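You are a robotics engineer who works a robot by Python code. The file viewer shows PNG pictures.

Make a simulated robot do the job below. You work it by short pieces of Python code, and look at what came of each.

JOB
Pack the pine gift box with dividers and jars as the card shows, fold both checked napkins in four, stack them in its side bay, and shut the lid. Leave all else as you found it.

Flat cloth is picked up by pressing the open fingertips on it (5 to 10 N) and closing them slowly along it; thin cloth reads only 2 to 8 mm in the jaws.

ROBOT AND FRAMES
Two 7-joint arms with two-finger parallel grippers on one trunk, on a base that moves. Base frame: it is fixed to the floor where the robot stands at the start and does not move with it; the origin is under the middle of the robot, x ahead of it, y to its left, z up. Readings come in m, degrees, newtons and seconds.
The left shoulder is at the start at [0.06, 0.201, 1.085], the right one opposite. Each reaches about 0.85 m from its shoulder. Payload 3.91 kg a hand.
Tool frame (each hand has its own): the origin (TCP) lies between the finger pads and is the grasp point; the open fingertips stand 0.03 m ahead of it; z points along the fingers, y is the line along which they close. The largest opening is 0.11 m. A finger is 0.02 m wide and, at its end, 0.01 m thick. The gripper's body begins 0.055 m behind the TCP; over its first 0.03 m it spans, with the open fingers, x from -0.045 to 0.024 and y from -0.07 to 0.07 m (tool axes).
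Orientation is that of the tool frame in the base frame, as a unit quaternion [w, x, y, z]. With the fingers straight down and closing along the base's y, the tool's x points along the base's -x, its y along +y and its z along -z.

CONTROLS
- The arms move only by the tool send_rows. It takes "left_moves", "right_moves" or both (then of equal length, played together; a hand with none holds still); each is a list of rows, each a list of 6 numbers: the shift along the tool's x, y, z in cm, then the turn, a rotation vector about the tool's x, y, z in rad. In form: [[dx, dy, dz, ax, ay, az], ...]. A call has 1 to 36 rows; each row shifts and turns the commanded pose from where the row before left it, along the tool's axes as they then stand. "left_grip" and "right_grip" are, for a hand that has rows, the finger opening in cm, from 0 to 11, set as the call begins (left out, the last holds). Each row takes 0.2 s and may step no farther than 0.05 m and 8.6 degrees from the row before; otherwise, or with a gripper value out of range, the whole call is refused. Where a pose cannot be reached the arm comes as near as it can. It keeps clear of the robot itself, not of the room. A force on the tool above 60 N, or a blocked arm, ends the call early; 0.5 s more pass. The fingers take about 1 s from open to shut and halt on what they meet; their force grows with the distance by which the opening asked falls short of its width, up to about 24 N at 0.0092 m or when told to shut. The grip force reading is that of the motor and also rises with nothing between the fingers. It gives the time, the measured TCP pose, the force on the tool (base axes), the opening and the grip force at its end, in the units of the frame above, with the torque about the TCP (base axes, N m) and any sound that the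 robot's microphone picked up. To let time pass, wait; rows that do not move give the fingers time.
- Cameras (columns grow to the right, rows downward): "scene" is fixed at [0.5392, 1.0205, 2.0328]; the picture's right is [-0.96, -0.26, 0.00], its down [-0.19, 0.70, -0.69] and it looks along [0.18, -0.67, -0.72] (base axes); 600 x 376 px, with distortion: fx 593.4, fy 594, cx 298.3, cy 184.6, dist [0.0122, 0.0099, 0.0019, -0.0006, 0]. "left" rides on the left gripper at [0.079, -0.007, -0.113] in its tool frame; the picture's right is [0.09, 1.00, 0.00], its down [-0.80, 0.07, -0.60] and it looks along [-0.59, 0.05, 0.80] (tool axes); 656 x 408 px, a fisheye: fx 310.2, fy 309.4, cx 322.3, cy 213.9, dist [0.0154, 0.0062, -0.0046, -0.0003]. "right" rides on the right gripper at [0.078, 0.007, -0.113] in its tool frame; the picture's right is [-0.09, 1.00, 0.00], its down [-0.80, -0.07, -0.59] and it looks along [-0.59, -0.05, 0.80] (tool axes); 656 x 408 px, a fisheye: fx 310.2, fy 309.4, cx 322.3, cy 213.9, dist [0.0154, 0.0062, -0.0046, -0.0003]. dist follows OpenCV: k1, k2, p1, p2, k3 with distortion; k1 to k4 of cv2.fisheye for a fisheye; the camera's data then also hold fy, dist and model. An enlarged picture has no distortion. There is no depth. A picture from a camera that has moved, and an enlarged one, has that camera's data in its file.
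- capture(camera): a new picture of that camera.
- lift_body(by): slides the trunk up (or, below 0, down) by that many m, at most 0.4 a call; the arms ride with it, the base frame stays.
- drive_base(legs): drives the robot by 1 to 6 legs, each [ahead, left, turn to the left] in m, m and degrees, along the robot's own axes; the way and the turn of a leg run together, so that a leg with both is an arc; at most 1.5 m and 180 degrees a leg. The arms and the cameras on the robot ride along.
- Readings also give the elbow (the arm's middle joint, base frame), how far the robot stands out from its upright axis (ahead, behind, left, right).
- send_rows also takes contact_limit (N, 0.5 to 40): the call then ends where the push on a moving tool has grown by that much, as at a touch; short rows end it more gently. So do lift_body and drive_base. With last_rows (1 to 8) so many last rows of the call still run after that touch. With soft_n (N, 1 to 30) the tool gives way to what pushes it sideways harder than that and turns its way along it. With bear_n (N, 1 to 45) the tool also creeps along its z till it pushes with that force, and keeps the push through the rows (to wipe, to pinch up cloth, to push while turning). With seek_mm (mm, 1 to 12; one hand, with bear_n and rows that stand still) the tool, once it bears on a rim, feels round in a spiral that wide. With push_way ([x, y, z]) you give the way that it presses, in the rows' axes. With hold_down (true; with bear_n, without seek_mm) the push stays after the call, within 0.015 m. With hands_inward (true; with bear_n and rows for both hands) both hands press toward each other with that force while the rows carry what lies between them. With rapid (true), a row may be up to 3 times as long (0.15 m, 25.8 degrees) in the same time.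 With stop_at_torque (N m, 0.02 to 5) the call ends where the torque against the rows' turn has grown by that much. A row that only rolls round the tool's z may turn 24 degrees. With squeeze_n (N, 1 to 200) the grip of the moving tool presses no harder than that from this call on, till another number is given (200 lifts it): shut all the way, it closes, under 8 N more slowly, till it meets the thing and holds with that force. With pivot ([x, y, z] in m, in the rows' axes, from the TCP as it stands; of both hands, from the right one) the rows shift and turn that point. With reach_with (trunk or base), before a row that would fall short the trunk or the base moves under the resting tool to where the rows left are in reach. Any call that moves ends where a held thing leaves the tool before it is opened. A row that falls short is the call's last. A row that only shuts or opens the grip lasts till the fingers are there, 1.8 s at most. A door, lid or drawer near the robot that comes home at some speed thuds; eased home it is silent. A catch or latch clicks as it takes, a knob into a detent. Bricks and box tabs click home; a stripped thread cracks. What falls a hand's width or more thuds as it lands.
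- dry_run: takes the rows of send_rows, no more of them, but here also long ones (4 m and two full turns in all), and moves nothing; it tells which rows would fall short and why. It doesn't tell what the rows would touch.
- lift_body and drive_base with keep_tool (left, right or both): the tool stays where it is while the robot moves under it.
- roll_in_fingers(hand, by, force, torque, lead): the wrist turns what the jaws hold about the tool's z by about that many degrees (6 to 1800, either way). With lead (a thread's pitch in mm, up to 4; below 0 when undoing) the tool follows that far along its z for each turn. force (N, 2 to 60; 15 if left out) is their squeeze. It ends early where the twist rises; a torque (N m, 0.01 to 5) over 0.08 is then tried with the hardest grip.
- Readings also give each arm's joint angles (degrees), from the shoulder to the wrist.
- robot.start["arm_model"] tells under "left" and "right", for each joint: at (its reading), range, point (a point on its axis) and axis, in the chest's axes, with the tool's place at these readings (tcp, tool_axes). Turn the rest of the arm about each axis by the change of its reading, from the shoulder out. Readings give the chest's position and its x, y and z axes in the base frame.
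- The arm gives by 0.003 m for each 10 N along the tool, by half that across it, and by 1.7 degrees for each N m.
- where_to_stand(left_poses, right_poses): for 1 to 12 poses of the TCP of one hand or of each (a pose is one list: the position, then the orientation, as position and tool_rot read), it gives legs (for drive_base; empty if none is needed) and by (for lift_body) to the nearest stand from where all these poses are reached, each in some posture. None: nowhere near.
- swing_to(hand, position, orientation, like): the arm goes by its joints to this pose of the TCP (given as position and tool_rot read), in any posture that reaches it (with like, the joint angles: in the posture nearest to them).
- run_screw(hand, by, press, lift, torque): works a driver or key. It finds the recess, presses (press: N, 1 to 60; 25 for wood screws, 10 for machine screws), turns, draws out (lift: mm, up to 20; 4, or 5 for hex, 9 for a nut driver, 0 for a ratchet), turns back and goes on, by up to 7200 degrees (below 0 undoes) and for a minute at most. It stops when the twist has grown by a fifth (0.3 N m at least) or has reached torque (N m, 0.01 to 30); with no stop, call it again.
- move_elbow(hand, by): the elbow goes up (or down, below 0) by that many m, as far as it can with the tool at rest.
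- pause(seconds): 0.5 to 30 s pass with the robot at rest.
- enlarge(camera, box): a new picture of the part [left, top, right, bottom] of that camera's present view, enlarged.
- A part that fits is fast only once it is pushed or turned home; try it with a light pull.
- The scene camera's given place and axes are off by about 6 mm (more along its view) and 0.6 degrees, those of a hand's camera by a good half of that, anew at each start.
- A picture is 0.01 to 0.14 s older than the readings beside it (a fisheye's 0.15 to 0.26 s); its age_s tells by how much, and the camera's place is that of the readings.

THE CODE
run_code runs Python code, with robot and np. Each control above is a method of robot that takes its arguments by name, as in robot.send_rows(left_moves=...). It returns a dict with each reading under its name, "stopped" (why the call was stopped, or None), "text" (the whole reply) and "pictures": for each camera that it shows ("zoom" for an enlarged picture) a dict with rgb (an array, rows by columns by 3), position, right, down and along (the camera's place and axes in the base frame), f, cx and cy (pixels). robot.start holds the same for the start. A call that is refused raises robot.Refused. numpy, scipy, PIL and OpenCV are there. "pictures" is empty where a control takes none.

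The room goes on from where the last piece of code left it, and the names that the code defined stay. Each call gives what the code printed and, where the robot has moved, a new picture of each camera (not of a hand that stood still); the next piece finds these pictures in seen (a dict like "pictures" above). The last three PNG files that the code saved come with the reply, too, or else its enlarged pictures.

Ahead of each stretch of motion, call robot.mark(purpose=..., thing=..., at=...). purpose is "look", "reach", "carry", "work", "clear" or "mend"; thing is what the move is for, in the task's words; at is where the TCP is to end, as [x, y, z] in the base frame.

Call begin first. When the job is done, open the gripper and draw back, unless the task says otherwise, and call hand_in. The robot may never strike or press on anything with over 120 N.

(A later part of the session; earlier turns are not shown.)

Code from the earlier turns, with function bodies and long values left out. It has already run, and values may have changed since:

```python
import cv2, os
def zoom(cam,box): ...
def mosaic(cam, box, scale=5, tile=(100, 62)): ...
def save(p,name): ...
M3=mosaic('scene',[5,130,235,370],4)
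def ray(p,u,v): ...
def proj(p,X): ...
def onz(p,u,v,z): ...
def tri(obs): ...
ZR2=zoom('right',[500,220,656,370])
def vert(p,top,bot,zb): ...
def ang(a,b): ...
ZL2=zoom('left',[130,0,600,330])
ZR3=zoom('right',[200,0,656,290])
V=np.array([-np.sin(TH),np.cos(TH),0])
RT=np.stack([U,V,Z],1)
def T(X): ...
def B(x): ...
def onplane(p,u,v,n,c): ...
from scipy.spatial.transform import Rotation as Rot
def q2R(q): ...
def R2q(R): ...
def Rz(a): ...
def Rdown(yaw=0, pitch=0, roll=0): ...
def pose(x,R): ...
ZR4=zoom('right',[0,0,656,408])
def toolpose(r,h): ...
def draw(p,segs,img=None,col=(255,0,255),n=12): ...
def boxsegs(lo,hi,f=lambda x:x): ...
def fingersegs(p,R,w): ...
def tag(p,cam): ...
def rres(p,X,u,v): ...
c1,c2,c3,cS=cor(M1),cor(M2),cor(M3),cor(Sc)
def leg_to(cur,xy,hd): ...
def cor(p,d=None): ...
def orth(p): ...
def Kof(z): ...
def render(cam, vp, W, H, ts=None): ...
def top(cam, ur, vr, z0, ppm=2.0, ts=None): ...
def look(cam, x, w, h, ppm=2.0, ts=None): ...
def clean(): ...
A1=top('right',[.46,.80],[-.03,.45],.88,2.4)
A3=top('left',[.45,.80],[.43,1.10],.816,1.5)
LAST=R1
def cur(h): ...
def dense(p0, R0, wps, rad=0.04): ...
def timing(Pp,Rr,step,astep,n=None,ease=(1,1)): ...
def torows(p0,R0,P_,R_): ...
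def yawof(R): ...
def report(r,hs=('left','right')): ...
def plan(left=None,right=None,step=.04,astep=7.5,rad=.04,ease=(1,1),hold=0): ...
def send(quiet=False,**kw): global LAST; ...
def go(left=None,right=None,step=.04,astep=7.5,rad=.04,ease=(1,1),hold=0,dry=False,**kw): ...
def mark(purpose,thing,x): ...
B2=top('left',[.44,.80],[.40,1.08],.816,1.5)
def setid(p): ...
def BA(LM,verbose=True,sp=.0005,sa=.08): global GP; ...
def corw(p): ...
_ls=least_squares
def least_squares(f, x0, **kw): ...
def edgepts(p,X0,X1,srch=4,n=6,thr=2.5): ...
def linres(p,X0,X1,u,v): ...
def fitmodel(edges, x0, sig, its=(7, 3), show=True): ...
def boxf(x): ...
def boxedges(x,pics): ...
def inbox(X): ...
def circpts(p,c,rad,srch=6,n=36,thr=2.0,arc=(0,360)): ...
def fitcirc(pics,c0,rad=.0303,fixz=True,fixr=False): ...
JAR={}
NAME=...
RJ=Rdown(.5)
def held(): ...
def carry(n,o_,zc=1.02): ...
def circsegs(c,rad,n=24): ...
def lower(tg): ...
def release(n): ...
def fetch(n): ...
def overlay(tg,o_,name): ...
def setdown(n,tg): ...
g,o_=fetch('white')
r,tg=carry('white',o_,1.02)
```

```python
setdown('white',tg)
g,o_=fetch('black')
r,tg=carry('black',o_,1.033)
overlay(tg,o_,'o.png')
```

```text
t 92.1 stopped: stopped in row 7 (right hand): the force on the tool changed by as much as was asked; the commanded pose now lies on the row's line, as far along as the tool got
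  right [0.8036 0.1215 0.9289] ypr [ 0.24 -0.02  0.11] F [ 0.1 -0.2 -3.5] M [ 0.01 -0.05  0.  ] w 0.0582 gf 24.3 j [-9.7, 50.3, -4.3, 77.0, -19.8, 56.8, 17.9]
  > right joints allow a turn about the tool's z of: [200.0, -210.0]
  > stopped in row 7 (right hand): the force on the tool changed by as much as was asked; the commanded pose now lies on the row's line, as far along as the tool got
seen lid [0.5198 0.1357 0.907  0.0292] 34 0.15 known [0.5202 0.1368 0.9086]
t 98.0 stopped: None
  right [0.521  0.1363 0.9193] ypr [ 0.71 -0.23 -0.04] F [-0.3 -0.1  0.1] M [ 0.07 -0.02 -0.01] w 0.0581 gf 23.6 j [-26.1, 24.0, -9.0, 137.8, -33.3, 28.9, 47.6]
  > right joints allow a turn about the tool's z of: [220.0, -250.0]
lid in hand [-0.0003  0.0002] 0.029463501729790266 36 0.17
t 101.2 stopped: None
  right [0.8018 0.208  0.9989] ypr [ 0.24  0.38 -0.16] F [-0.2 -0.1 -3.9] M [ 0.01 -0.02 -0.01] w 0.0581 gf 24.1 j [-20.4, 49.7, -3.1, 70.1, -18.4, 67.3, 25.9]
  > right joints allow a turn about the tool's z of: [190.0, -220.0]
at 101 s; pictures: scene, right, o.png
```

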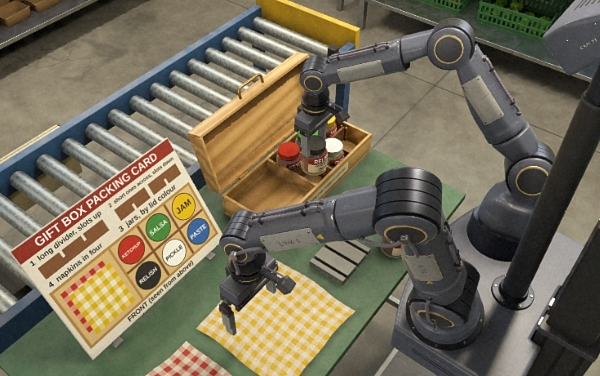

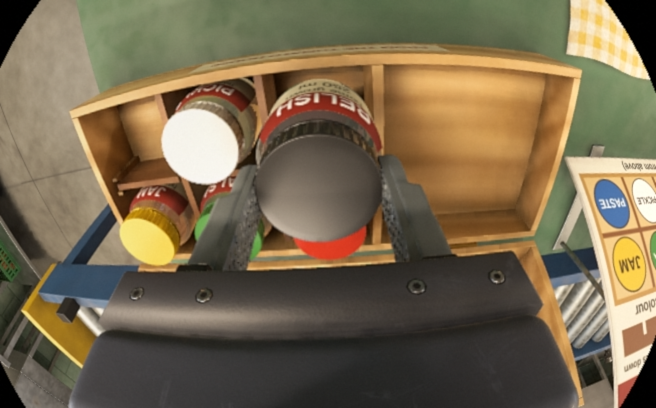

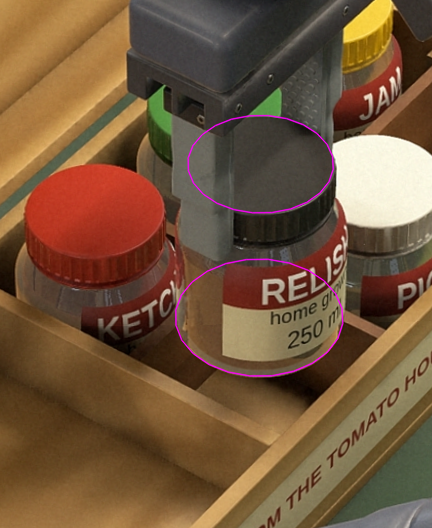

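```python
setdown('black',tg)
g,o_=fetch('blue')
r,tg=carry('blue',o_,1.035)
overlay(tg,o_,'o.png')
```

```text
t 104.9 stopped: stopped in row 7 (right hand): the force on the tool changed by as much as was asked; the commanded pose now lies on the row's line, as far along as the tool got
  right [0.8018 0.208  0.9272] ypr [ 0.82 -0.13  0.09] F [-0.3 -0.  -2.9] M [-0.04 -0.05  0.  ] w 0.0581 gf 24.3 j [-18.1, 55.6, -3.8, 73.0, -18.9, 58.5, 25.8]
  > right joints allow a turn about the tool's z of: [190.0, -220.0]
  > stopped in row 7 (right hand): the force on the tool changed by as much as was asked; the commanded pose now lies on the row's line, as far along as the tool got
seen lid [0.5118 0.2527 0.907  0.0293] 36 0.15 known [0.5119 0.2528 0.9084]
t 110.4 stopped: None
  right [0.5119 0.2531 0.9195] ypr [ 0.48 -0.    0.  ] F [-0.5 -0.4  0.3] M [-0.   -0.05 -0.01] w 0.0587 gf 24.0 j [-45.3, 35.9, -5.5, 128.9, -23.8, 30.8, 61.9]
  > right joints allow a turn about the tool's z of: [180.0, -270.0]
lid in hand [0.0006 0.0001] 0.029491360150989077 35 0.11
t 114.2 stopped: None
  right [0.8033 0.0357 0.9976] ypr [ 0.48 -0.    0.  ] F [-0.1 -0.2 -3.8] M [ 0.02 -0.01 -0.01] w 0.0587 gf 24.1 j [-6.7, 41.4, -10.1, 74.2, -14.8, 65.2, 4.7]
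  > right joints allow a turn about the tool's z of: [210.0, -200.0]
at 114 s; pictures: scene, right, o.png
```

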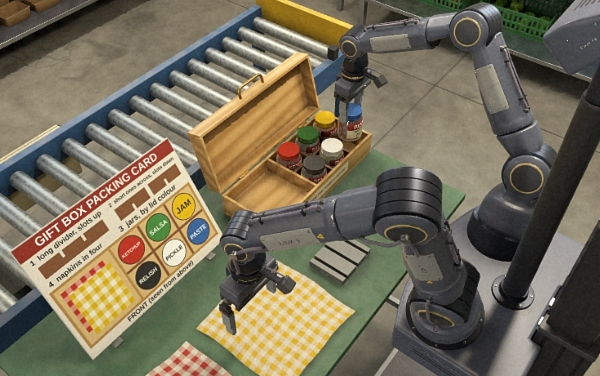

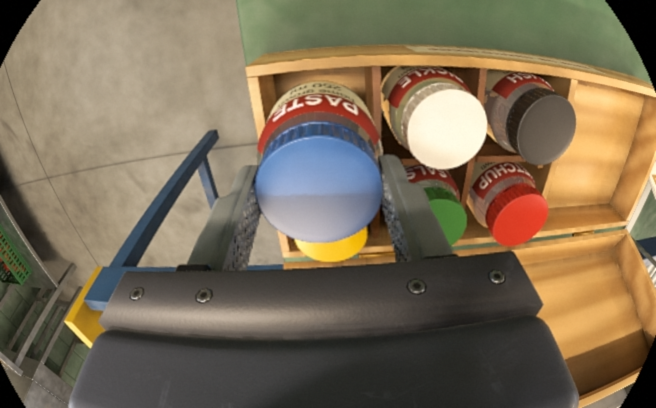

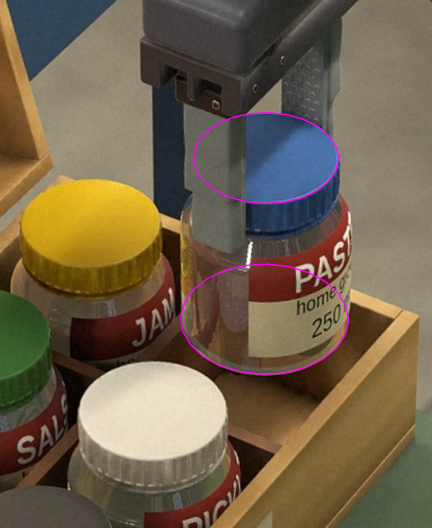

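```python
setdown('blue',tg)
N1=top('left',[.42,.95],[.35,1.25],.818,1.3);save(N1,'n1.png')
n1=cor(N1);b2=cor(B2);a3=cor(A3)
print('red',[T(onz(b2,*uv,.82)) for uv in [(68,81),(470,90),(56,486)]],T(onz(a3,479,493,.82)))
print('yellow',T(onz(b2,524,83,.82)),T(onz(a3,944,79,.82)),T(onz(a3,547,487,.82)),T(onz(cor(A1),77,741,.82)))
print('card feet',T(onz(c3,455,850,.82)),T(onz(c3,822,505,.82)))
c3=cor(M3);print('card feet',T(onz(c3,452,869,.82)),T(onz(c3,822,521,.82)))
Bc=onz(c3,355,915,.825);print('card bottom',T(Bc),T(onz(c3,878,432,.825)),'top',T(onplane(c3,27,483,V,Bc@V)))
print('white table edge',T(tri([(a3,70,100),(b2,41,100)])[0]),T(onz(a3,70,100,.818)),T(onz(b2,41,100,.818)))
```

```text
t 118.0 stopped: stopped in row 7 (right hand): the force on the tool changed by as much as was asked; the commanded pose now lies on the row's line, as far along as the tool got
  right [0.8024 0.0363 0.9274] ypr [ 0.48 -0.02  0.11] F [-0.4  0.3 -3.1] M [ 0.02 -0.02  0.  ] w 0.0587 gf 23.9 j [-4.3, 47.2, -10.4, 77.6, -15.0, 55.6, 5.0]
  > right joints allow a turn about the tool's z of: [210.0, -200.0]
  > stopped in row 7 (right hand): the force on the tool changed by as much as was asked; the commanded pose now lies on the row's line, as far along as the tool got
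red [array([0.7452, 1.0239, 0.82  ]), array([0.7391, 0.7627, 0.82  ]), array([0.4816, 1.0342, 0.82  ])] [0.4772 0.7741 0.82  ]
yellow [0.7436 0.7275 0.82  ] [0.747  0.4688 0.82  ] [0.481  0.7296 0.82  ] [0.4844 0.4702 0.82  ]
card feet [0.8604 0.8601 0.82  ] [0.8637 0.5587 0.82  ]
card feet [0.8486 0.8697 0.82  ] [0.8521 0.5696 0.82  ]
card bottom [0.8659 0.9215 0.825 ] [0.8698 0.4984 0.825 ] top [1.0123 0.9215 1.0932]
white table edge [0.7384 1.0508 0.8121] [0.7353 1.0411 0.818 ] [0.7343 1.0439 0.818 ]
at 119 s; pictures: scene, right, n1.png
```

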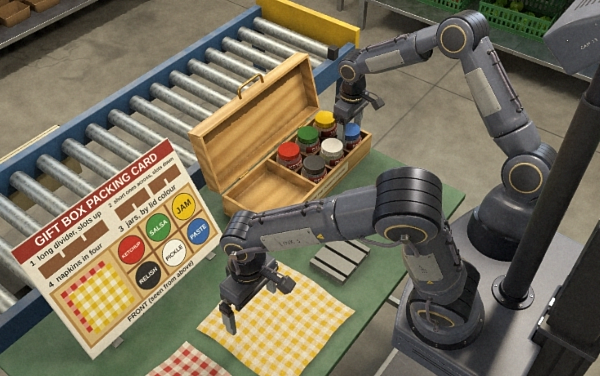

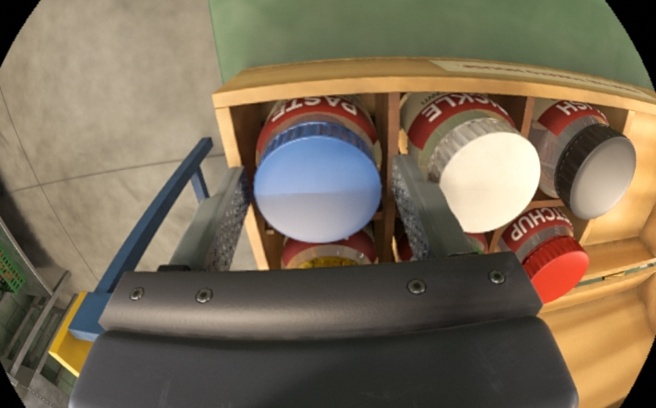

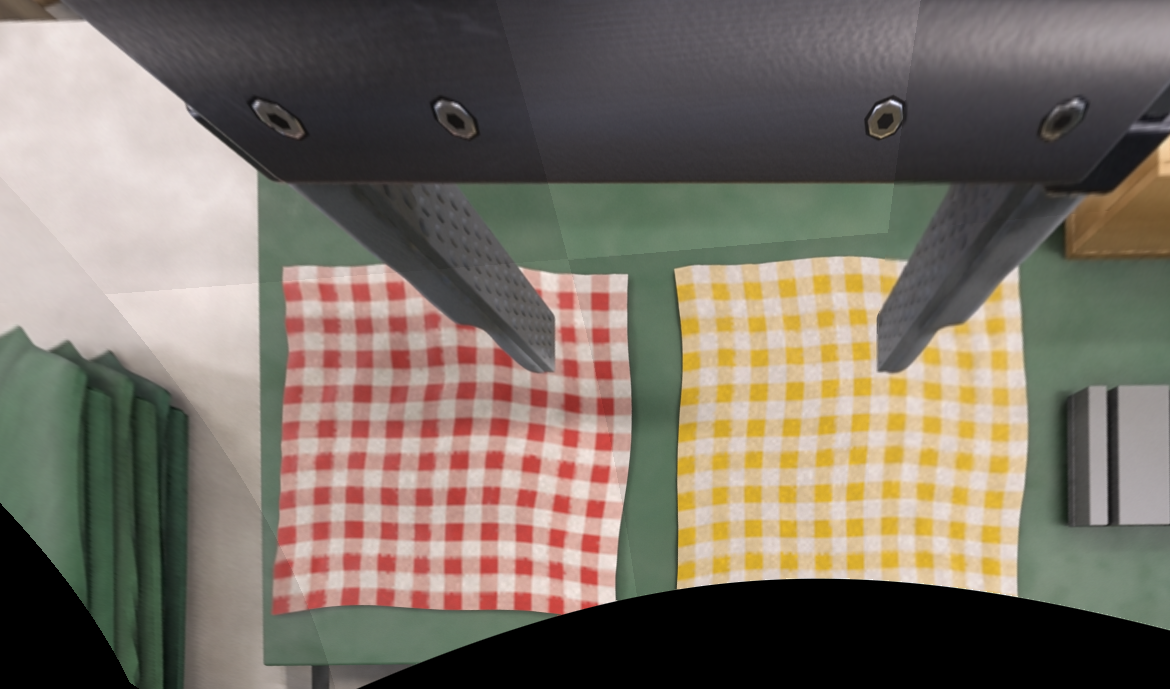

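```python
zl2=cor(ZL2);zr3=cor(ZR3);zr4=cor(ZR4)
print('base outline',[onz(zl2,*uv,.25)[:2] for uv in [(20,0),(45,120),(120,178),(215,187),(250,130),(262,0)]])
print('chest',[onz(zr4,*uv,.85)[:2] for uv in [(163,0),(200,55),(350,100),(620,0)]])
for z in (.75,.8): print('white corner',T(onz(zl2,582,447,z)),T(onz(zl2,656,505,z)),T(onz(zl2,478,520,z)))
print('apron',T(tri([(n1,20,326),(cor(ZR2),440,150)])[0]),[T(onz(n1,188,410,z)) for z in (.78,.81)])
# simple arm model for planning other stands
AM=robot.start['arm_model']
def fk(h,q):
    m=AM[h];R=np.eye(3);t=np.zeros(3);pts=[]
    for i in range(7):
        p=np.array(m['point'][i]);pts.append(R@p+t)
        Ri=Rot.from_rotvec(np.array(m['axis'][i])*np.radians(q[i]-m['at'][i])).as_matrix()
        t=t+R@(p-Ri@p);R=R@Ri
    return R@m['tcp']+t,R@np.array(m['tool_axes']).T,pts
def ik(h,x,R,stand,q0,zc=1.085):
    xt=np.array(x)-[stand[0],stand[1],zc];Rt=RT.T@R;q0=np.array(q0,float);rg=np.array(AM[h]['range'])
    def f_(q):
        p,Rr,_=fk(h,q);return np.concatenate([(p-xt)*1000,Rot.from_matrix(Rt.T@Rr).as_rotvec()*200,(q-q0)*.002])
    s=_ls(f_,np.clip(q0,rg[:,0]+1,rg[:,1]-1),bounds=(rg[:,0],rg[:,1]))
    return s.x,np.linalg.norm(s.fun[:6])
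qL=LAST['left_joint angles'];qR=LAST['right_joint angles']
for stand in [(.17,.70),(.2,.68),(.23,.66)]:
    print(stand)
    for h,x,R in [('left',[.735,1.0,.85],Rdown()),('left',[.50,1.0,.86],Rdown(0,25)),('right',[.73,.79,.85],Rdown()),('right',[.495,.80,.86],Rdown(0,25)),('left',[.735,.70,.85],Rdown()),('left',[.50,.70,.86],Rdown(0,25)),('right',[.5,.5,.86],Rdown(0,25)),('right',[.845,.34,.87],Rdown()),('right',[.845,.34,1.0],Rdown()),('right',[.55,.83,.85],Rdown())]:
        q,e_=ik(h,x,R,stand,qL if h=='left' else [-20,40,0,105,-22,50,35]);print('  ',h,x,np.round(q),round(e_,1))
```

```text
base outline [array([-0.0023, -0.2341]), array([ 0.1583, -0.2372]), array([ 0.2451, -0.0805]), array([0.2417, 0.1597]), array([0.1337, 0.2363]), array([-0.0425,  0.2372])]
chest [array([ 0.1087, -0.2462]), array([ 0.1379, -0.2276]), array([ 0.1785, -0.0717]), array([0.1438, 0.1792])]
white corner [0.2208 1.106  0.75  ] [0.2427 1.4809 0.75  ] [0.4783 1.1551 0.75  ]
white corner [0.2201 1.0074 0.8   ] [0.2393 1.3357 0.8   ] [0.4456 1.0504 0.8   ]
apron [0.7392 1.3614 0.7407] [array([0.6521, 1.1496, 0.78  ]), array([0.6413, 1.1097, 0.81  ])]
(0.17, 0.7)
   left [0.735, 1.0, 0.85] [  5.  54. -11.  75. -14.  48.  -2.] 0.0
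   left [0.5, 1.0, 0.86] [ 14.  28. -18. 142. -10. -20. -22.] 0.0
   right [0.73, 0.79, 0.85] [-28.  77.   0.  53. -21.  61.  40.] 0.0
   right [0.495, 0.8, 0.86] [-84.  67. -32. 114.  -7.  11.  71.] 0.0
   left [0.735, 0.7, 0.85] [-25.  69. -11.  66. -11.  53.  28.] 0.0
   left [0.5, 0.7, 0.86] [ -16.   58.   29.  130. -107.   56.  134.] 0.0
   right [0.5, 0.5, 0.86] [-31.  44. -38. 146.  -9. -28.  12.] 0.0
   right [0.845, 0.34, 0.87] [ 14.  75.   1.  23. -21.  78. -10.] 0.0
   right [0.845, 0.34, 1.0] [ 10.  70.   1.  10. -21.  96. -13.] 0.0
   right [0.55, 0.83, 0.85] [-44.  66.  -2.  89. -20.  41.  60.] 0.0
(0.2, 0.68)
   left [0.735, 1.0, 0.85] [  7.  50. -12.  82. -15.  45.  -4.] 0.0
   left [0.5, 1.0, 0.86] [ 25.  25. -15. 145. -19. -21. -22.] 0.0
   right [0.73, 0.79, 0.85] [-31.  76.   0.  59. -21.  58.  44.] 0.0
   right [0.495, 0.8, 0.86] [-89.  68. -30. 114.  -8.  14.  77.] 0.0
   left [0.735, 0.7, 0.85] [-26.  65. -12.  77. -11.  47.  28.] 0.0
   left [0.5, 0.7, 0.86] [-73.  58. -29. 137.  40. -12.  13.] 0.0
   right [0.5, 0.5, 0.86] [  34.   48.   38.  152. -133.   59.  120.] 0.0
   right [0.845, 0.34, 0.87] [ 13.  65.   0.  44. -22.  68.  -5.] 0.0
   right [0.845, 0.34, 1.0] [  9.  57.   0.  38. -20.  83.  -6.] 0.0
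   right [0.55, 0.83, 0.85] [-49.  66.  -2.  91. -18.  40.  64.] 0.0
(0.23, 0.66)
   left [0.735, 1.0, 0.85] [  9.  47. -12.  88. -16.  41.  -6.] 0.0
   left [0.5, 1.0, 0.86] [ 38.  22. -12. 146. -30. -21. -21.] 0.0
   right [0.73, 0.79, 0.85] [-34.  75.   0.  63. -20.  55.  48.] 0.0
   right [0.495, 0.8, 0.86] [-93.  68. -28. 112.  -9.  17.  83.] 0.0
   left [0.735, 0.7, 0.85] [-26.  60. -13.  86. -11.  42.  28.] 0.0
   left [0.5, 0.7, 0.86] [-69.  55. -21. 143.  46. -21.   7.] 0.0
   right [0.5, 0.5, 0.86] [ -12.   43.    1.  152. -140.   41.  152.] 16.8
   right [0.845, 0.34, 0.87] [ 12.  59.  -0.  58. -22.  61.  -1.] 0.0
   right [0.845, 0.34, 1.0] [  7.  49.  -1.  53. -20.  76.  -3.] 0.0
   right [0.55, 0.83, 0.85] [-53.  67.  -1.  91. -17.  39.  68.] 0.0
at 119 s; pictures: none, as the robot has not moved
```

```python
N2=look('scene',[.745,.72,.82],.22,.14,4.5);save(N2,'n2.png')
N3=top('left',[.47,.76],[.70,.80],.82,3.5)
im=cv2.resize(N3['rgb'],None,fx=2.0,fy=.7,interpolation=cv2.INTER_AREA);save(im,'n3.png')
```

```text
at 119 s; pictures: n2.png, n3.png
```

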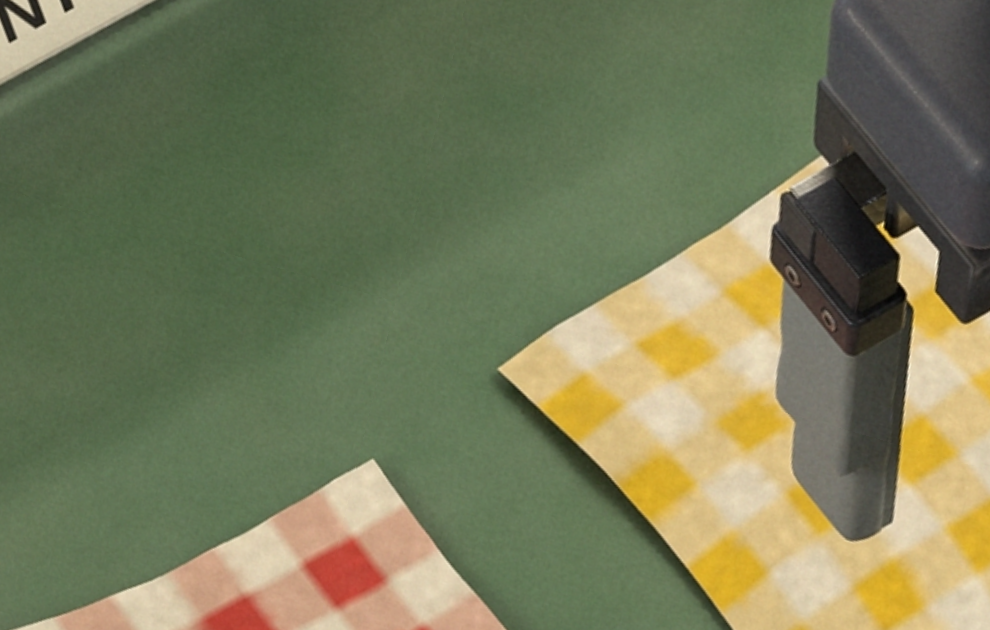

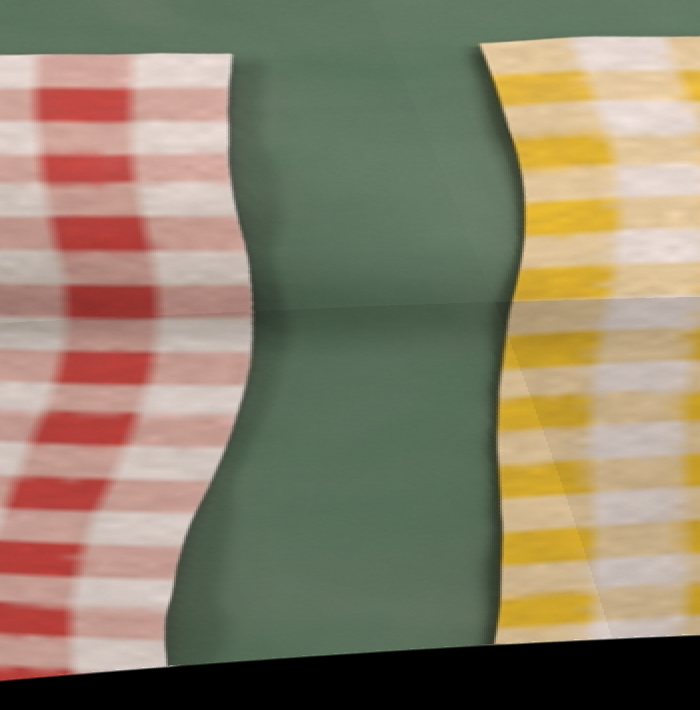

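```python
p0,R0=cur('right')
go(right=[(p0+[0,0,.06],RJ,.02),(p0+[-.02,.05,.085],RJ)],quiet=True)
mark('reach','red checked napkin',[.72,.78,.85])
leg=leg_to(LAST['robot x, y, heading'],B([.135,.70,0]),LAST['robot x, y, heading'][2]);print(leg)
r=robot.drive_base(legs=[leg]);LAST=r;report(r)
print(T(list(r['robot x, y, heading'][:2])+[0]),r['robot x, y, heading'],T(r['chest position']))
H1=top('left',[.42,.80],[.72,1.12],.82,1.8);save(H1,'h1.png')
H2=look('scene',[.845,.2,.89],.5,.3,1.6);save(H2,'h2.png')
```

```text
[-0.1016919624466968, 0.4242942219430342, 0.0]
t 123.9 stopped: None
  left [0.4974 1.1101 1.0206] ypr [-0.21 -0.11 -0.02] F [0.2 0.1 0.1] M [-0.01  0.04 -0.01] w 0.11 gf 0.1 j [14.3, 9.0, -14.5, 105.9, -18.4, 57.1, -19.4]
  right [0.6811 0.5069 1.0113] ypr [ 0.48 -0.11 -0.02] F [-0.   0.1  0.1] M [-0.03 -0.01 -0.01] w 0.0736 gf 0.0 j [-13.1, 39.1, -9.9, 79.2, -15.1, 64.8, 11.3]
[0.1369 0.6988 0.    ] [0.3866, 0.598, -22.1] [0.1383 0.696  1.0872]
at 124 s; pictures: scene, right, left, h1.png, h2.png
```

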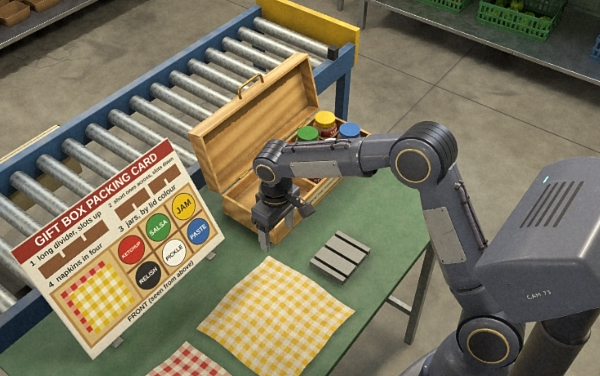

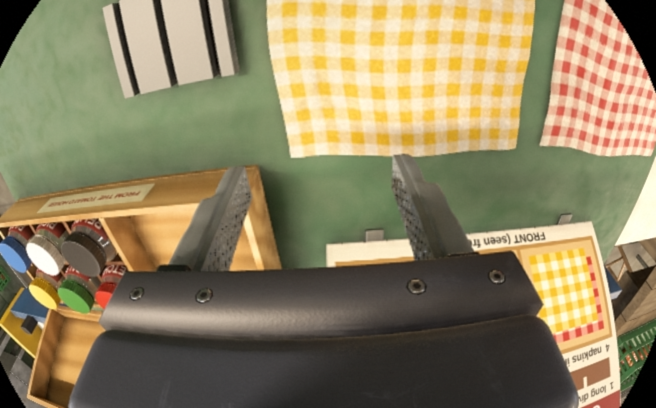

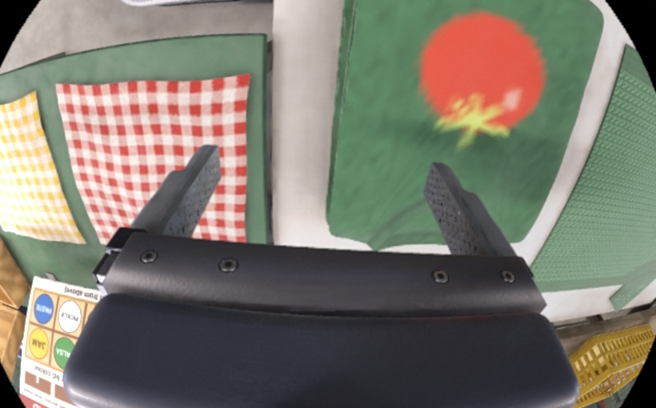

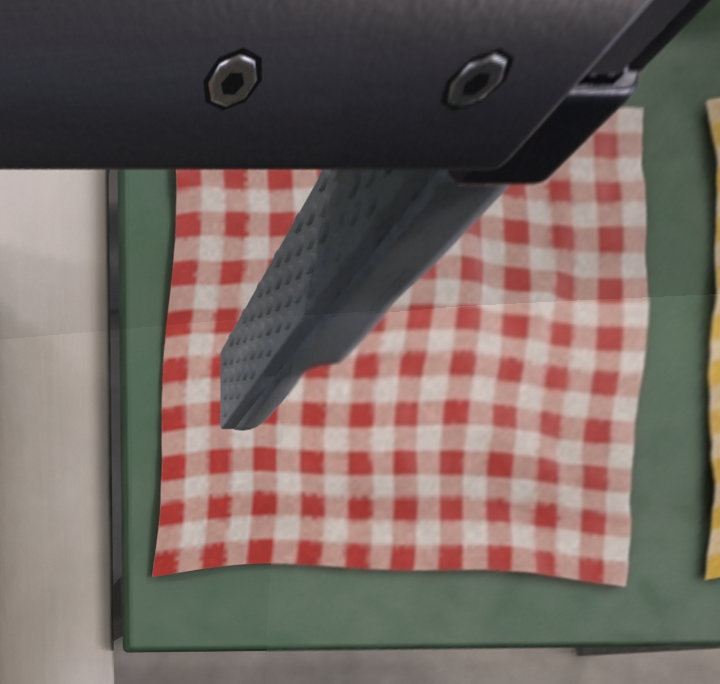

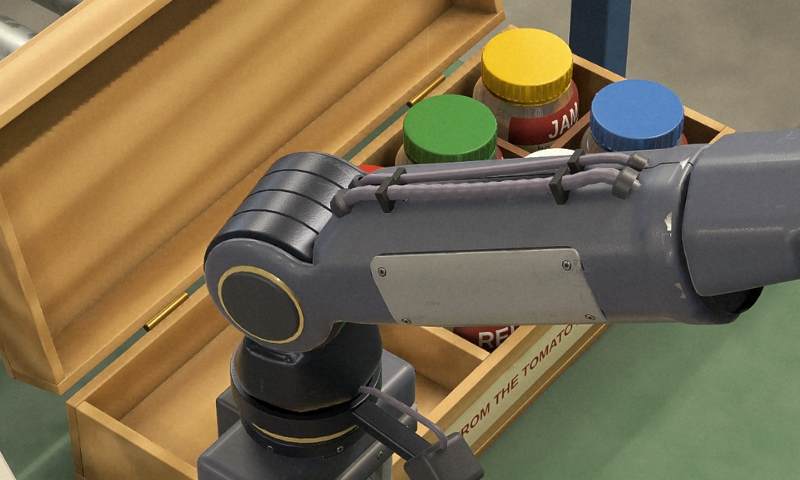

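```python
h1=cor(H1);print([T(onz(h1,*uv,.82)) for uv in [(153,577),(627,586),(643,107),(400,570),(125,651)]])
RL=Rdown(-90);RR=Rdown(90)
wl=[([.68,1.015,.94],Rdown(-75),.05),([.720,1.0,.862],RL)]
wr=[([.71,.74,.95],Rdown(75),.05),([.7135,.788,.862],RR)]
fold=dict(left=wl+[([.61,1.005,.92],Rdown(-90)),([.53,1.01,.855],RT@Rot.from_euler('y',-22,degrees=True).as_matrix()@RT.T@RL)],right=wr+[([.61,.79,.92],RR),([.525,.795,.855],RT@Rot.from_euler('y',-22,degrees=True).as_matrix()@RT.T@RR)])
d=go(**fold,dry=True,astep=8.2)
if 'every row' in d['text']:
    mark('reach','red checked napkin',[.7135,.788,.85])
    r=go(left=wl,right=wr,astep=8.2,left_grip=4,right_grip=4)
    H3=top('left',[.58,.80],[.76,1.06],.82,2.2);H4=top('right',[.58,.80],[.72,1.02],.82,2.2);save(np.hstack([H3['rgb'],H4['rgb']]),'h3.png')
```

```text
[array([0.4827, 1.0337, 0.82  ]), array([0.4771, 0.7712, 0.82  ]), array([0.7407, 0.7632, 0.82  ]), array([0.4863, 0.8971, 0.82  ]), array([0.4419, 1.0492, 0.82  ])]
{'left_moves': 19, 'right_moves': 19} every row is in reach
t 127.9 stopped: None
  left [0.7204 1.0007 0.8614] ypr [-89.96   0.19  -0.13] F [ 0.3 -0.2  0. ] M [0.02 0.04 0.  ] w 0.0399 gf 0.1 j [14.3, 54.5, 5.0, 70.5, -29.3, 54.7, -84.1]
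  right [0.7139 0.7882 0.863 ] ypr [89.88 -0.03  0.16] F [-0.5 -0.2  0.6] M [ 0.04 -0.04 -0.01] w 0.0396 gf 0.0 j [-24.1, 78.7, 9.4, 48.1, -29.8, 66.1, -48.1]
  > left joints allow a turn about the tool's z of: [100.0, -300.0]
  > right joints allow a turn about the tool's z of: [240.0, -130.0]
at 128 s; pictures: scene, right, left, h3.png
```

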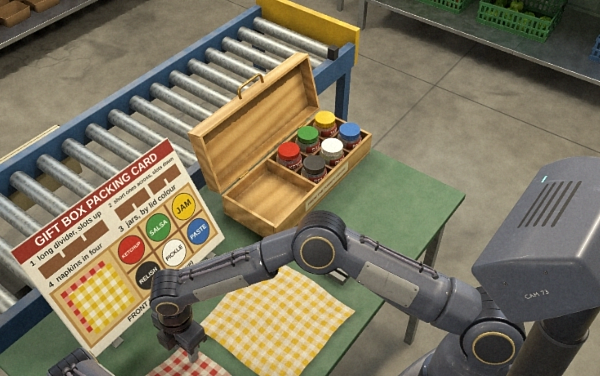

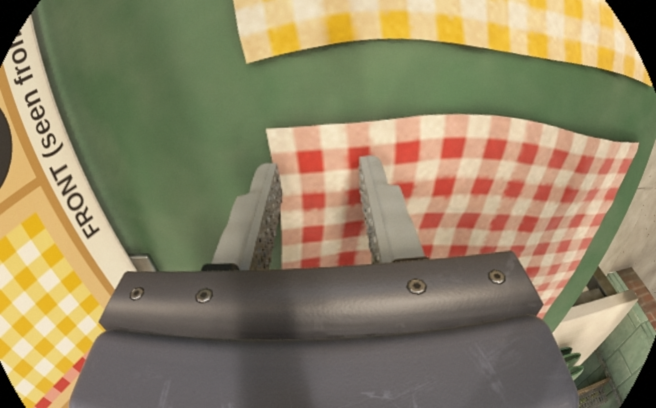

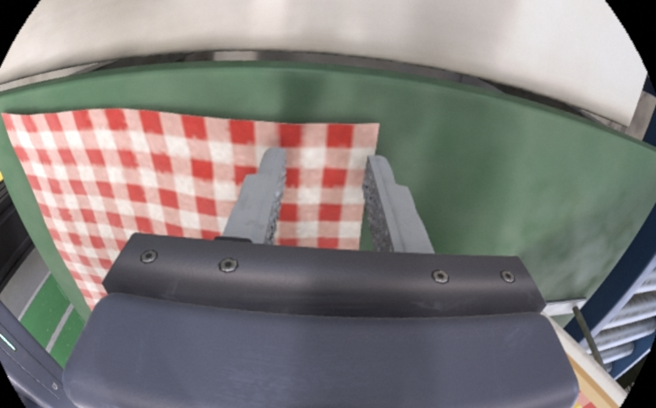

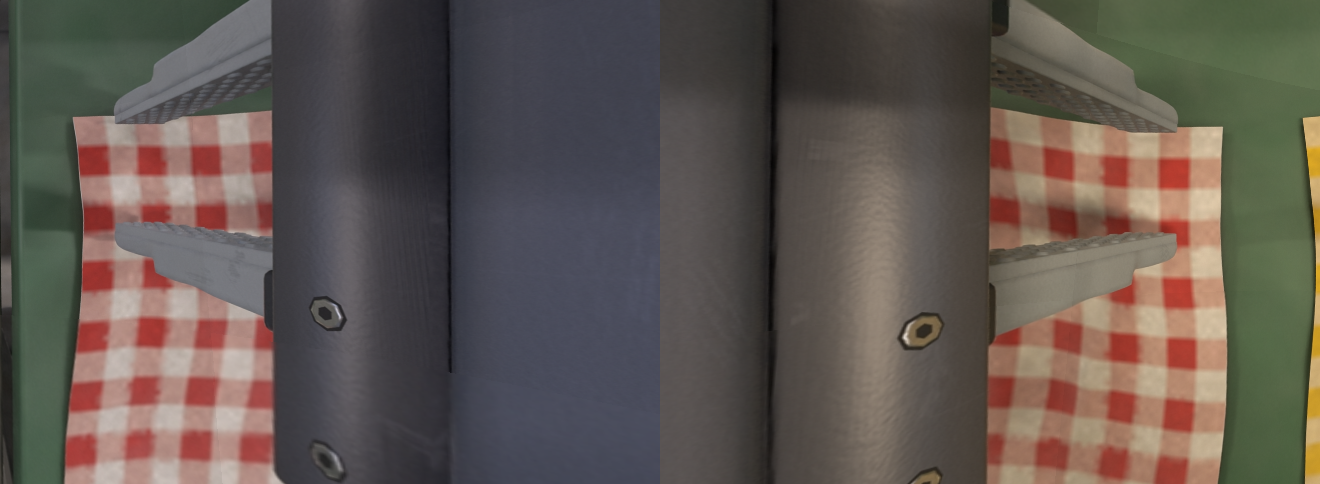

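```python
Z6=[0]*6
mark('work','red checked napkin',[.7135,.788,.848])
r=send(left_moves=[[0,0,.5,0,0,0],[0,0,.3,0,0,0]]+[Z6]*5,right_moves=[[0,0,.6,0,0,0],[0,0,.35,0,0,0]]+[Z6]*5,bear_n=7)
```

```text
t 129.5 stopped: None
  left [0.7203 1.0006 0.8511] ypr [-89.8    0.09  -0.06] F [0.6 0.  5.1] M [0.05 0.04 0.  ] w 0.0399 gf 0.0 j [14.5, 55.7, 4.7, 70.2, -29.6, 53.6, -83.9]
  right [0.7139 0.7882 0.8512] ypr [89.88  0.16  0.03] F [-2.   0.8  6.9] M [ 0.02 -0.02 -0.01] w 0.0396 gf 0.1 j [-23.8, 80.0, 9.2, 47.7, -29.9, 65.0, -48.2]
  > left joints allow a turn about the tool's z of: [100.0, -300.0]
  > right joints allow a turn about the tool's z of: [240.0, -130.0]
at 130 s; pictures: scene, right, left
```

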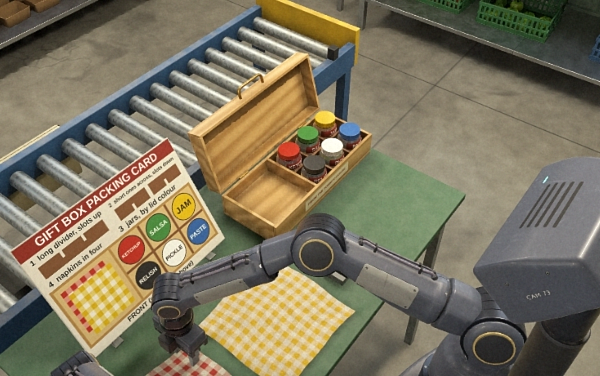

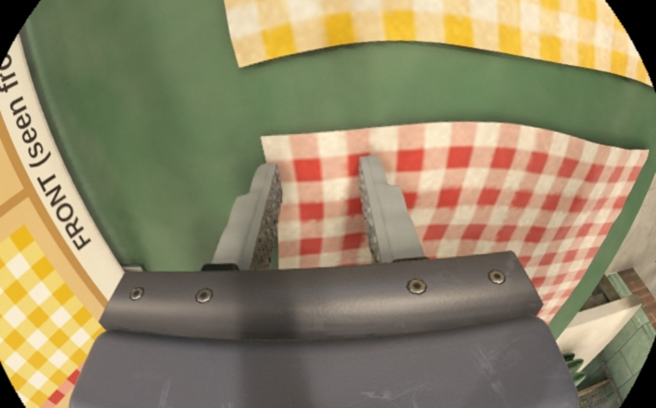

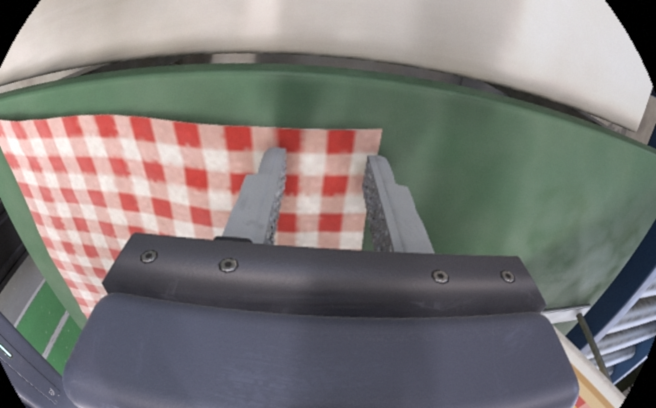

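```python
r=send(left_moves=[Z6]*8,right_moves=[Z6]*8,bear_n=7,left_grip=0,right_grip=0,squeeze_n=20)
def both(name,box=[215,70,435,270]):
    a=zoom('left',box);b=zoom('right',box)
    save(np.hstack([cv2.resize(x['rgb'],(560,560),interpolation=cv2.INTER_AREA) for x in (a,b)]),name);return a,b
both('p.png');
```

```text
t 132.7 stopped: None
  left [0.7207 1.0002 0.8511] ypr [-89.8  -0.    0. ] F [-1.2 -0.4  8.3] M [0.04 0.09 0.  ] w 0.002 gf 23.7 j [14.4, 55.8, 4.7, 70.1, -29.6, 53.6, -83.8]
  right [0.7137 0.7883 0.8512] ypr [89.78  0.19 -0.13] F [-0.1  0.2  5.4] M [ 0.01 -0.01 -0.01] w 0.002 gf 19.8 j [-23.8, 79.8, 9.1, 48.1, -30.0, 64.5, -47.9]
  > left joints allow a turn about the tool's z of: [100.0, -300.0]
  > right joints allow a turn about the tool's z of: [240.0, -130.0]
at 133 s; pictures: scene, right, left, p.png
```

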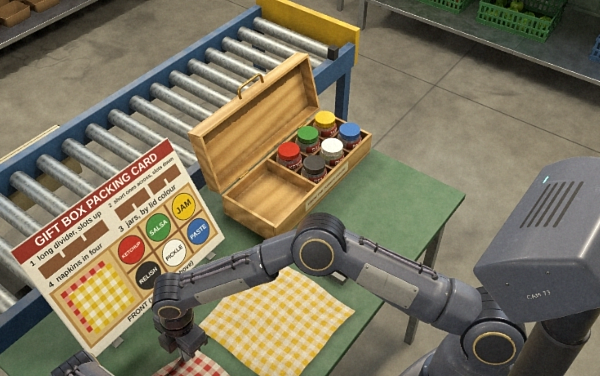

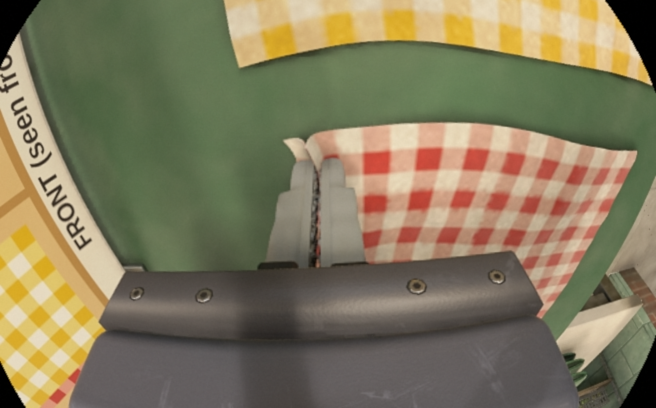

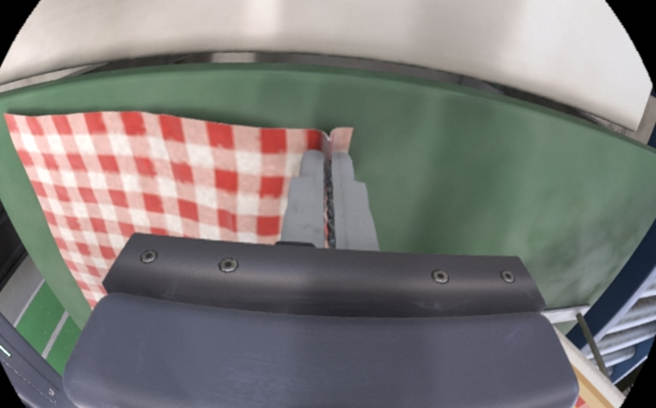

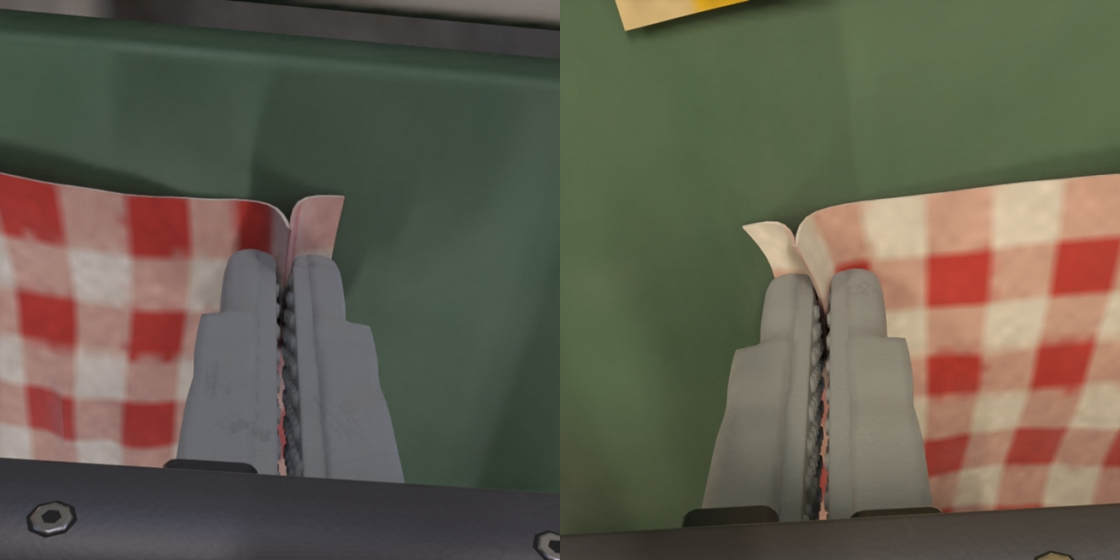

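```python
def cap(c): return tag(robot.capture(camera=c)['pictures'][c],c)
cl,cr=cor(cap('left')),cor(cap('right'))
nl=T(onz(cl,5,113,.821));nr=T(onz(cr,636,151,.821));print(nl,nr)
def lean(R,deg,axis='y'):
    # lean about a table axis; for 'y', deg>0 swings the fingertips away from the robot
    return RT@Rot.from_euler(axis,-deg,degrees=True).as_matrix()@RT.T@R
def tip2tcp(x,R): return np.array(x,float)-.03*T(R[:,2])
def arc(p_from,p_to,R,h,tilt,axis='y',n=8,z_end=.012,z0=.821):
    W=[]
    for k in range(1,n+1):
        s=k/n;e=s**1.15
        x=np.array(p_from,float)+(np.array(p_to,float)-p_from)*e
        hh=h*np.sin(np.pi*s)**.9 if k<n else 0
        Rk=lean(R,tilt*s,axis);W.append((tip2tcp([x[0],x[1],z0+hh+z_end*s],Rk),Rk,.02))
    return W
pl,_=cur('left');pr,_=cur('right')
wl=arc(pl[:2],[nl[0]+.047,pl[1]+.008],RL,.068,20);wr=arc(pr[:2],[nr[0]+.047,pr[1]+.009],RR,.068,20)
d=go(left=wl,right=wr,step=.02,dry=True)
if 'every row' in d['text']:
    mark('work','red checked napkin',wr[-1][0])
    r=go(left=wl,right=wr,step=.02)
    both('p.png',[130,20,530,290]);
```

```text
[0.5029 1.0343 0.821 ] [0.494  0.7749 0.821 ]
{'left_moves': 14, 'right_moves': 14} every row is in reach
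t 136.0 stopped: None
  left [0.5387 1.0088 0.8585] ypr [-90.36   0.34  19.9 ] F [ 0.3 -1.1  0. ] M [ 0.    0.08 -0.01] w 0.002 gf 24.0 j [2.3, 32.7, -25.3, 126.3, -49.4, -4.2, -64.4]
  right [0.5308 0.7962 0.8584] ypr [ 90.08  -0.19 -19.78] F [-0.1  1.   0.4] M [-0.01  0.03 -0.01] w 0.002 gf 19.7 j [-55.3, 61.8, -11.6, 103.6, -47.9, 24.2, 1.3]
  > left joints allow a turn about the tool's z of: [150.0, -360.0]
  > right joints allow a turn about the tool's z of: [260.0, -190.0]
at 136 s; pictures: scene, right, left, p.png
```

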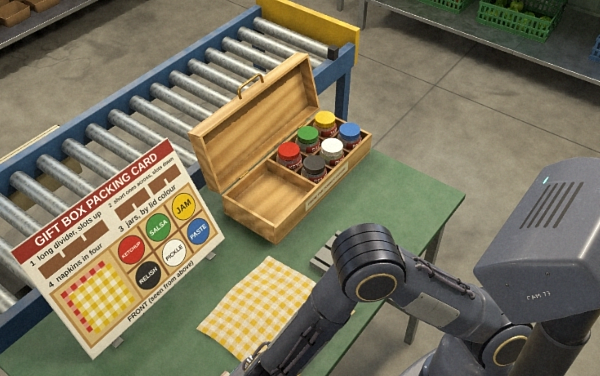

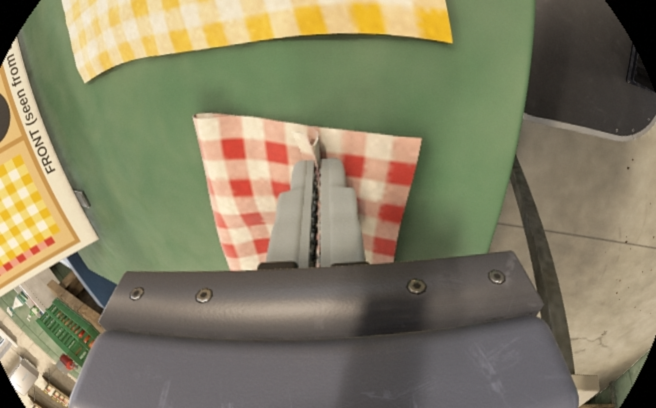

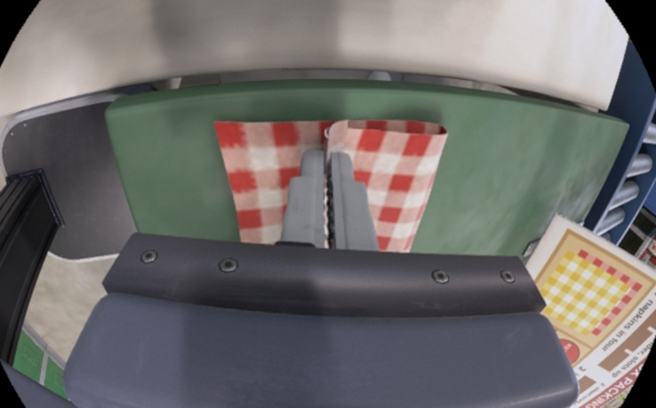

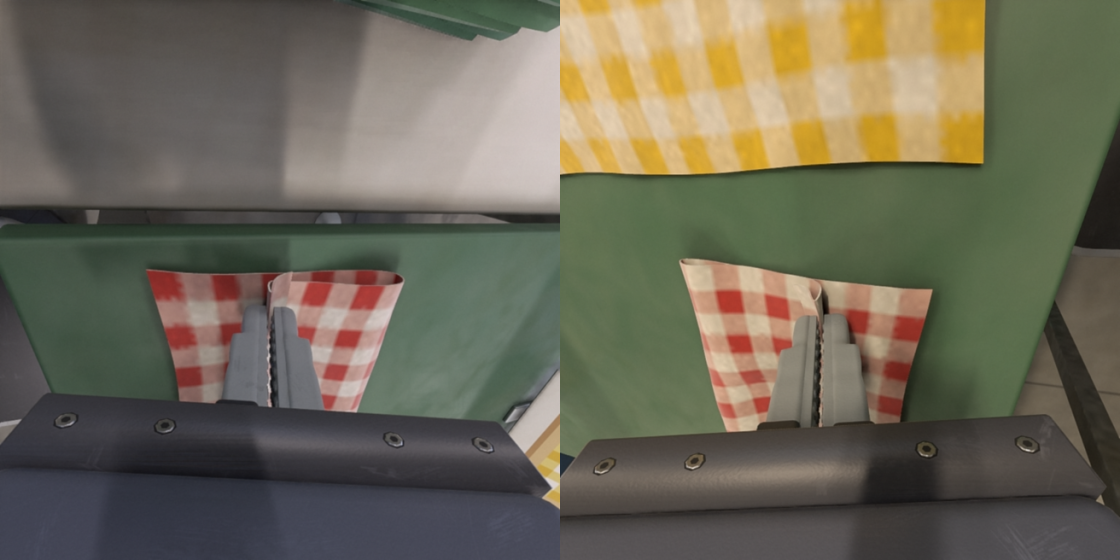

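```python
print(LAST['t'])
cl,cr=cor(cap('left')),cor(cap('right'))
print('L near, crease',T(onz(cl,216,121,.821)),T(onz(cl,447,130,.825)))
print('R near, crease',T(onz(cr,421,138,.821)),T(onz(cr,193,116,.825)))
for h in ('left','right'):
    p,R=cur(h);print(h,'tip',p+.03*T(R[:,2]))
both('p.png',[270,85,380,195]);
```

```text
136.0
L near, crease [0.4954 1.0339 0.821 ] [0.6284 1.0254 0.825 ]
R near, crease [0.4923 0.7731 0.821 ] [0.6201 0.7642 0.825 ]
left tip [0.5489 1.0086 0.8303]
right tip [0.5409 0.7961 0.8302]
at 136 s; pictures: p.png
```

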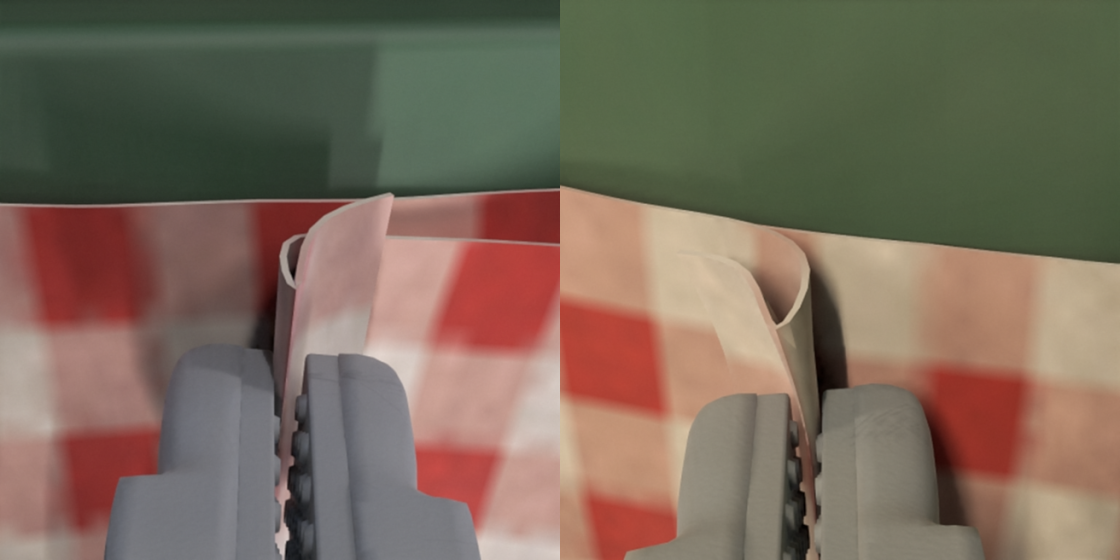

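```python
mark('clear','red checked napkin',[.51,.796,.86])
send(left_moves=[Z6],right_moves=[Z6],left_grip=1.5,right_grip=1.5,quiet=True)
a_,b_=both('p0.png',[245,70,405,230])
tl=cur('left')[0]+.03*T(cur('left')[1][:,2]);tr=cur('right')[0]+.03*T(cur('right')[1][:,2])
r=go(left=[([tl[0]-.028,tl[1],.8295+.03],RL)],right=[([tr[0]-.028,tr[1],.8295+.03],RR)],left_grip=7,right_grip=7,astep=8)
both('p.png',[215,60,435,280]);
```

```text
t 138.7 stopped: None
  left [0.5213 1.0089 0.8591] ypr [-89.8    0.16   0.03] F [0.5 0.2 0. ] M [-0.03  0.07 -0.01] w 0.0704 gf 0.2 j [19.9, 32.3, 0.5, 116.7, -40.3, 30.2, -74.0]
  right [0.5125 0.7957 0.8593] ypr [90.04  0.16  0.03] F [-0.2 -0.1  0.4] M [-0.   -0.02 -0.01] w 0.0696 gf 0.0 j [-35.6, 61.5, 7.7, 95.9, -34.2, 41.4, -20.7]
  > left joints allow a turn about the tool's z of: [120.0, -330.0]
  > right joints allow a turn about the tool's z of: [260.0, -170.0]
at 139 s; pictures: scene, right, left, p0.png, p.png
```

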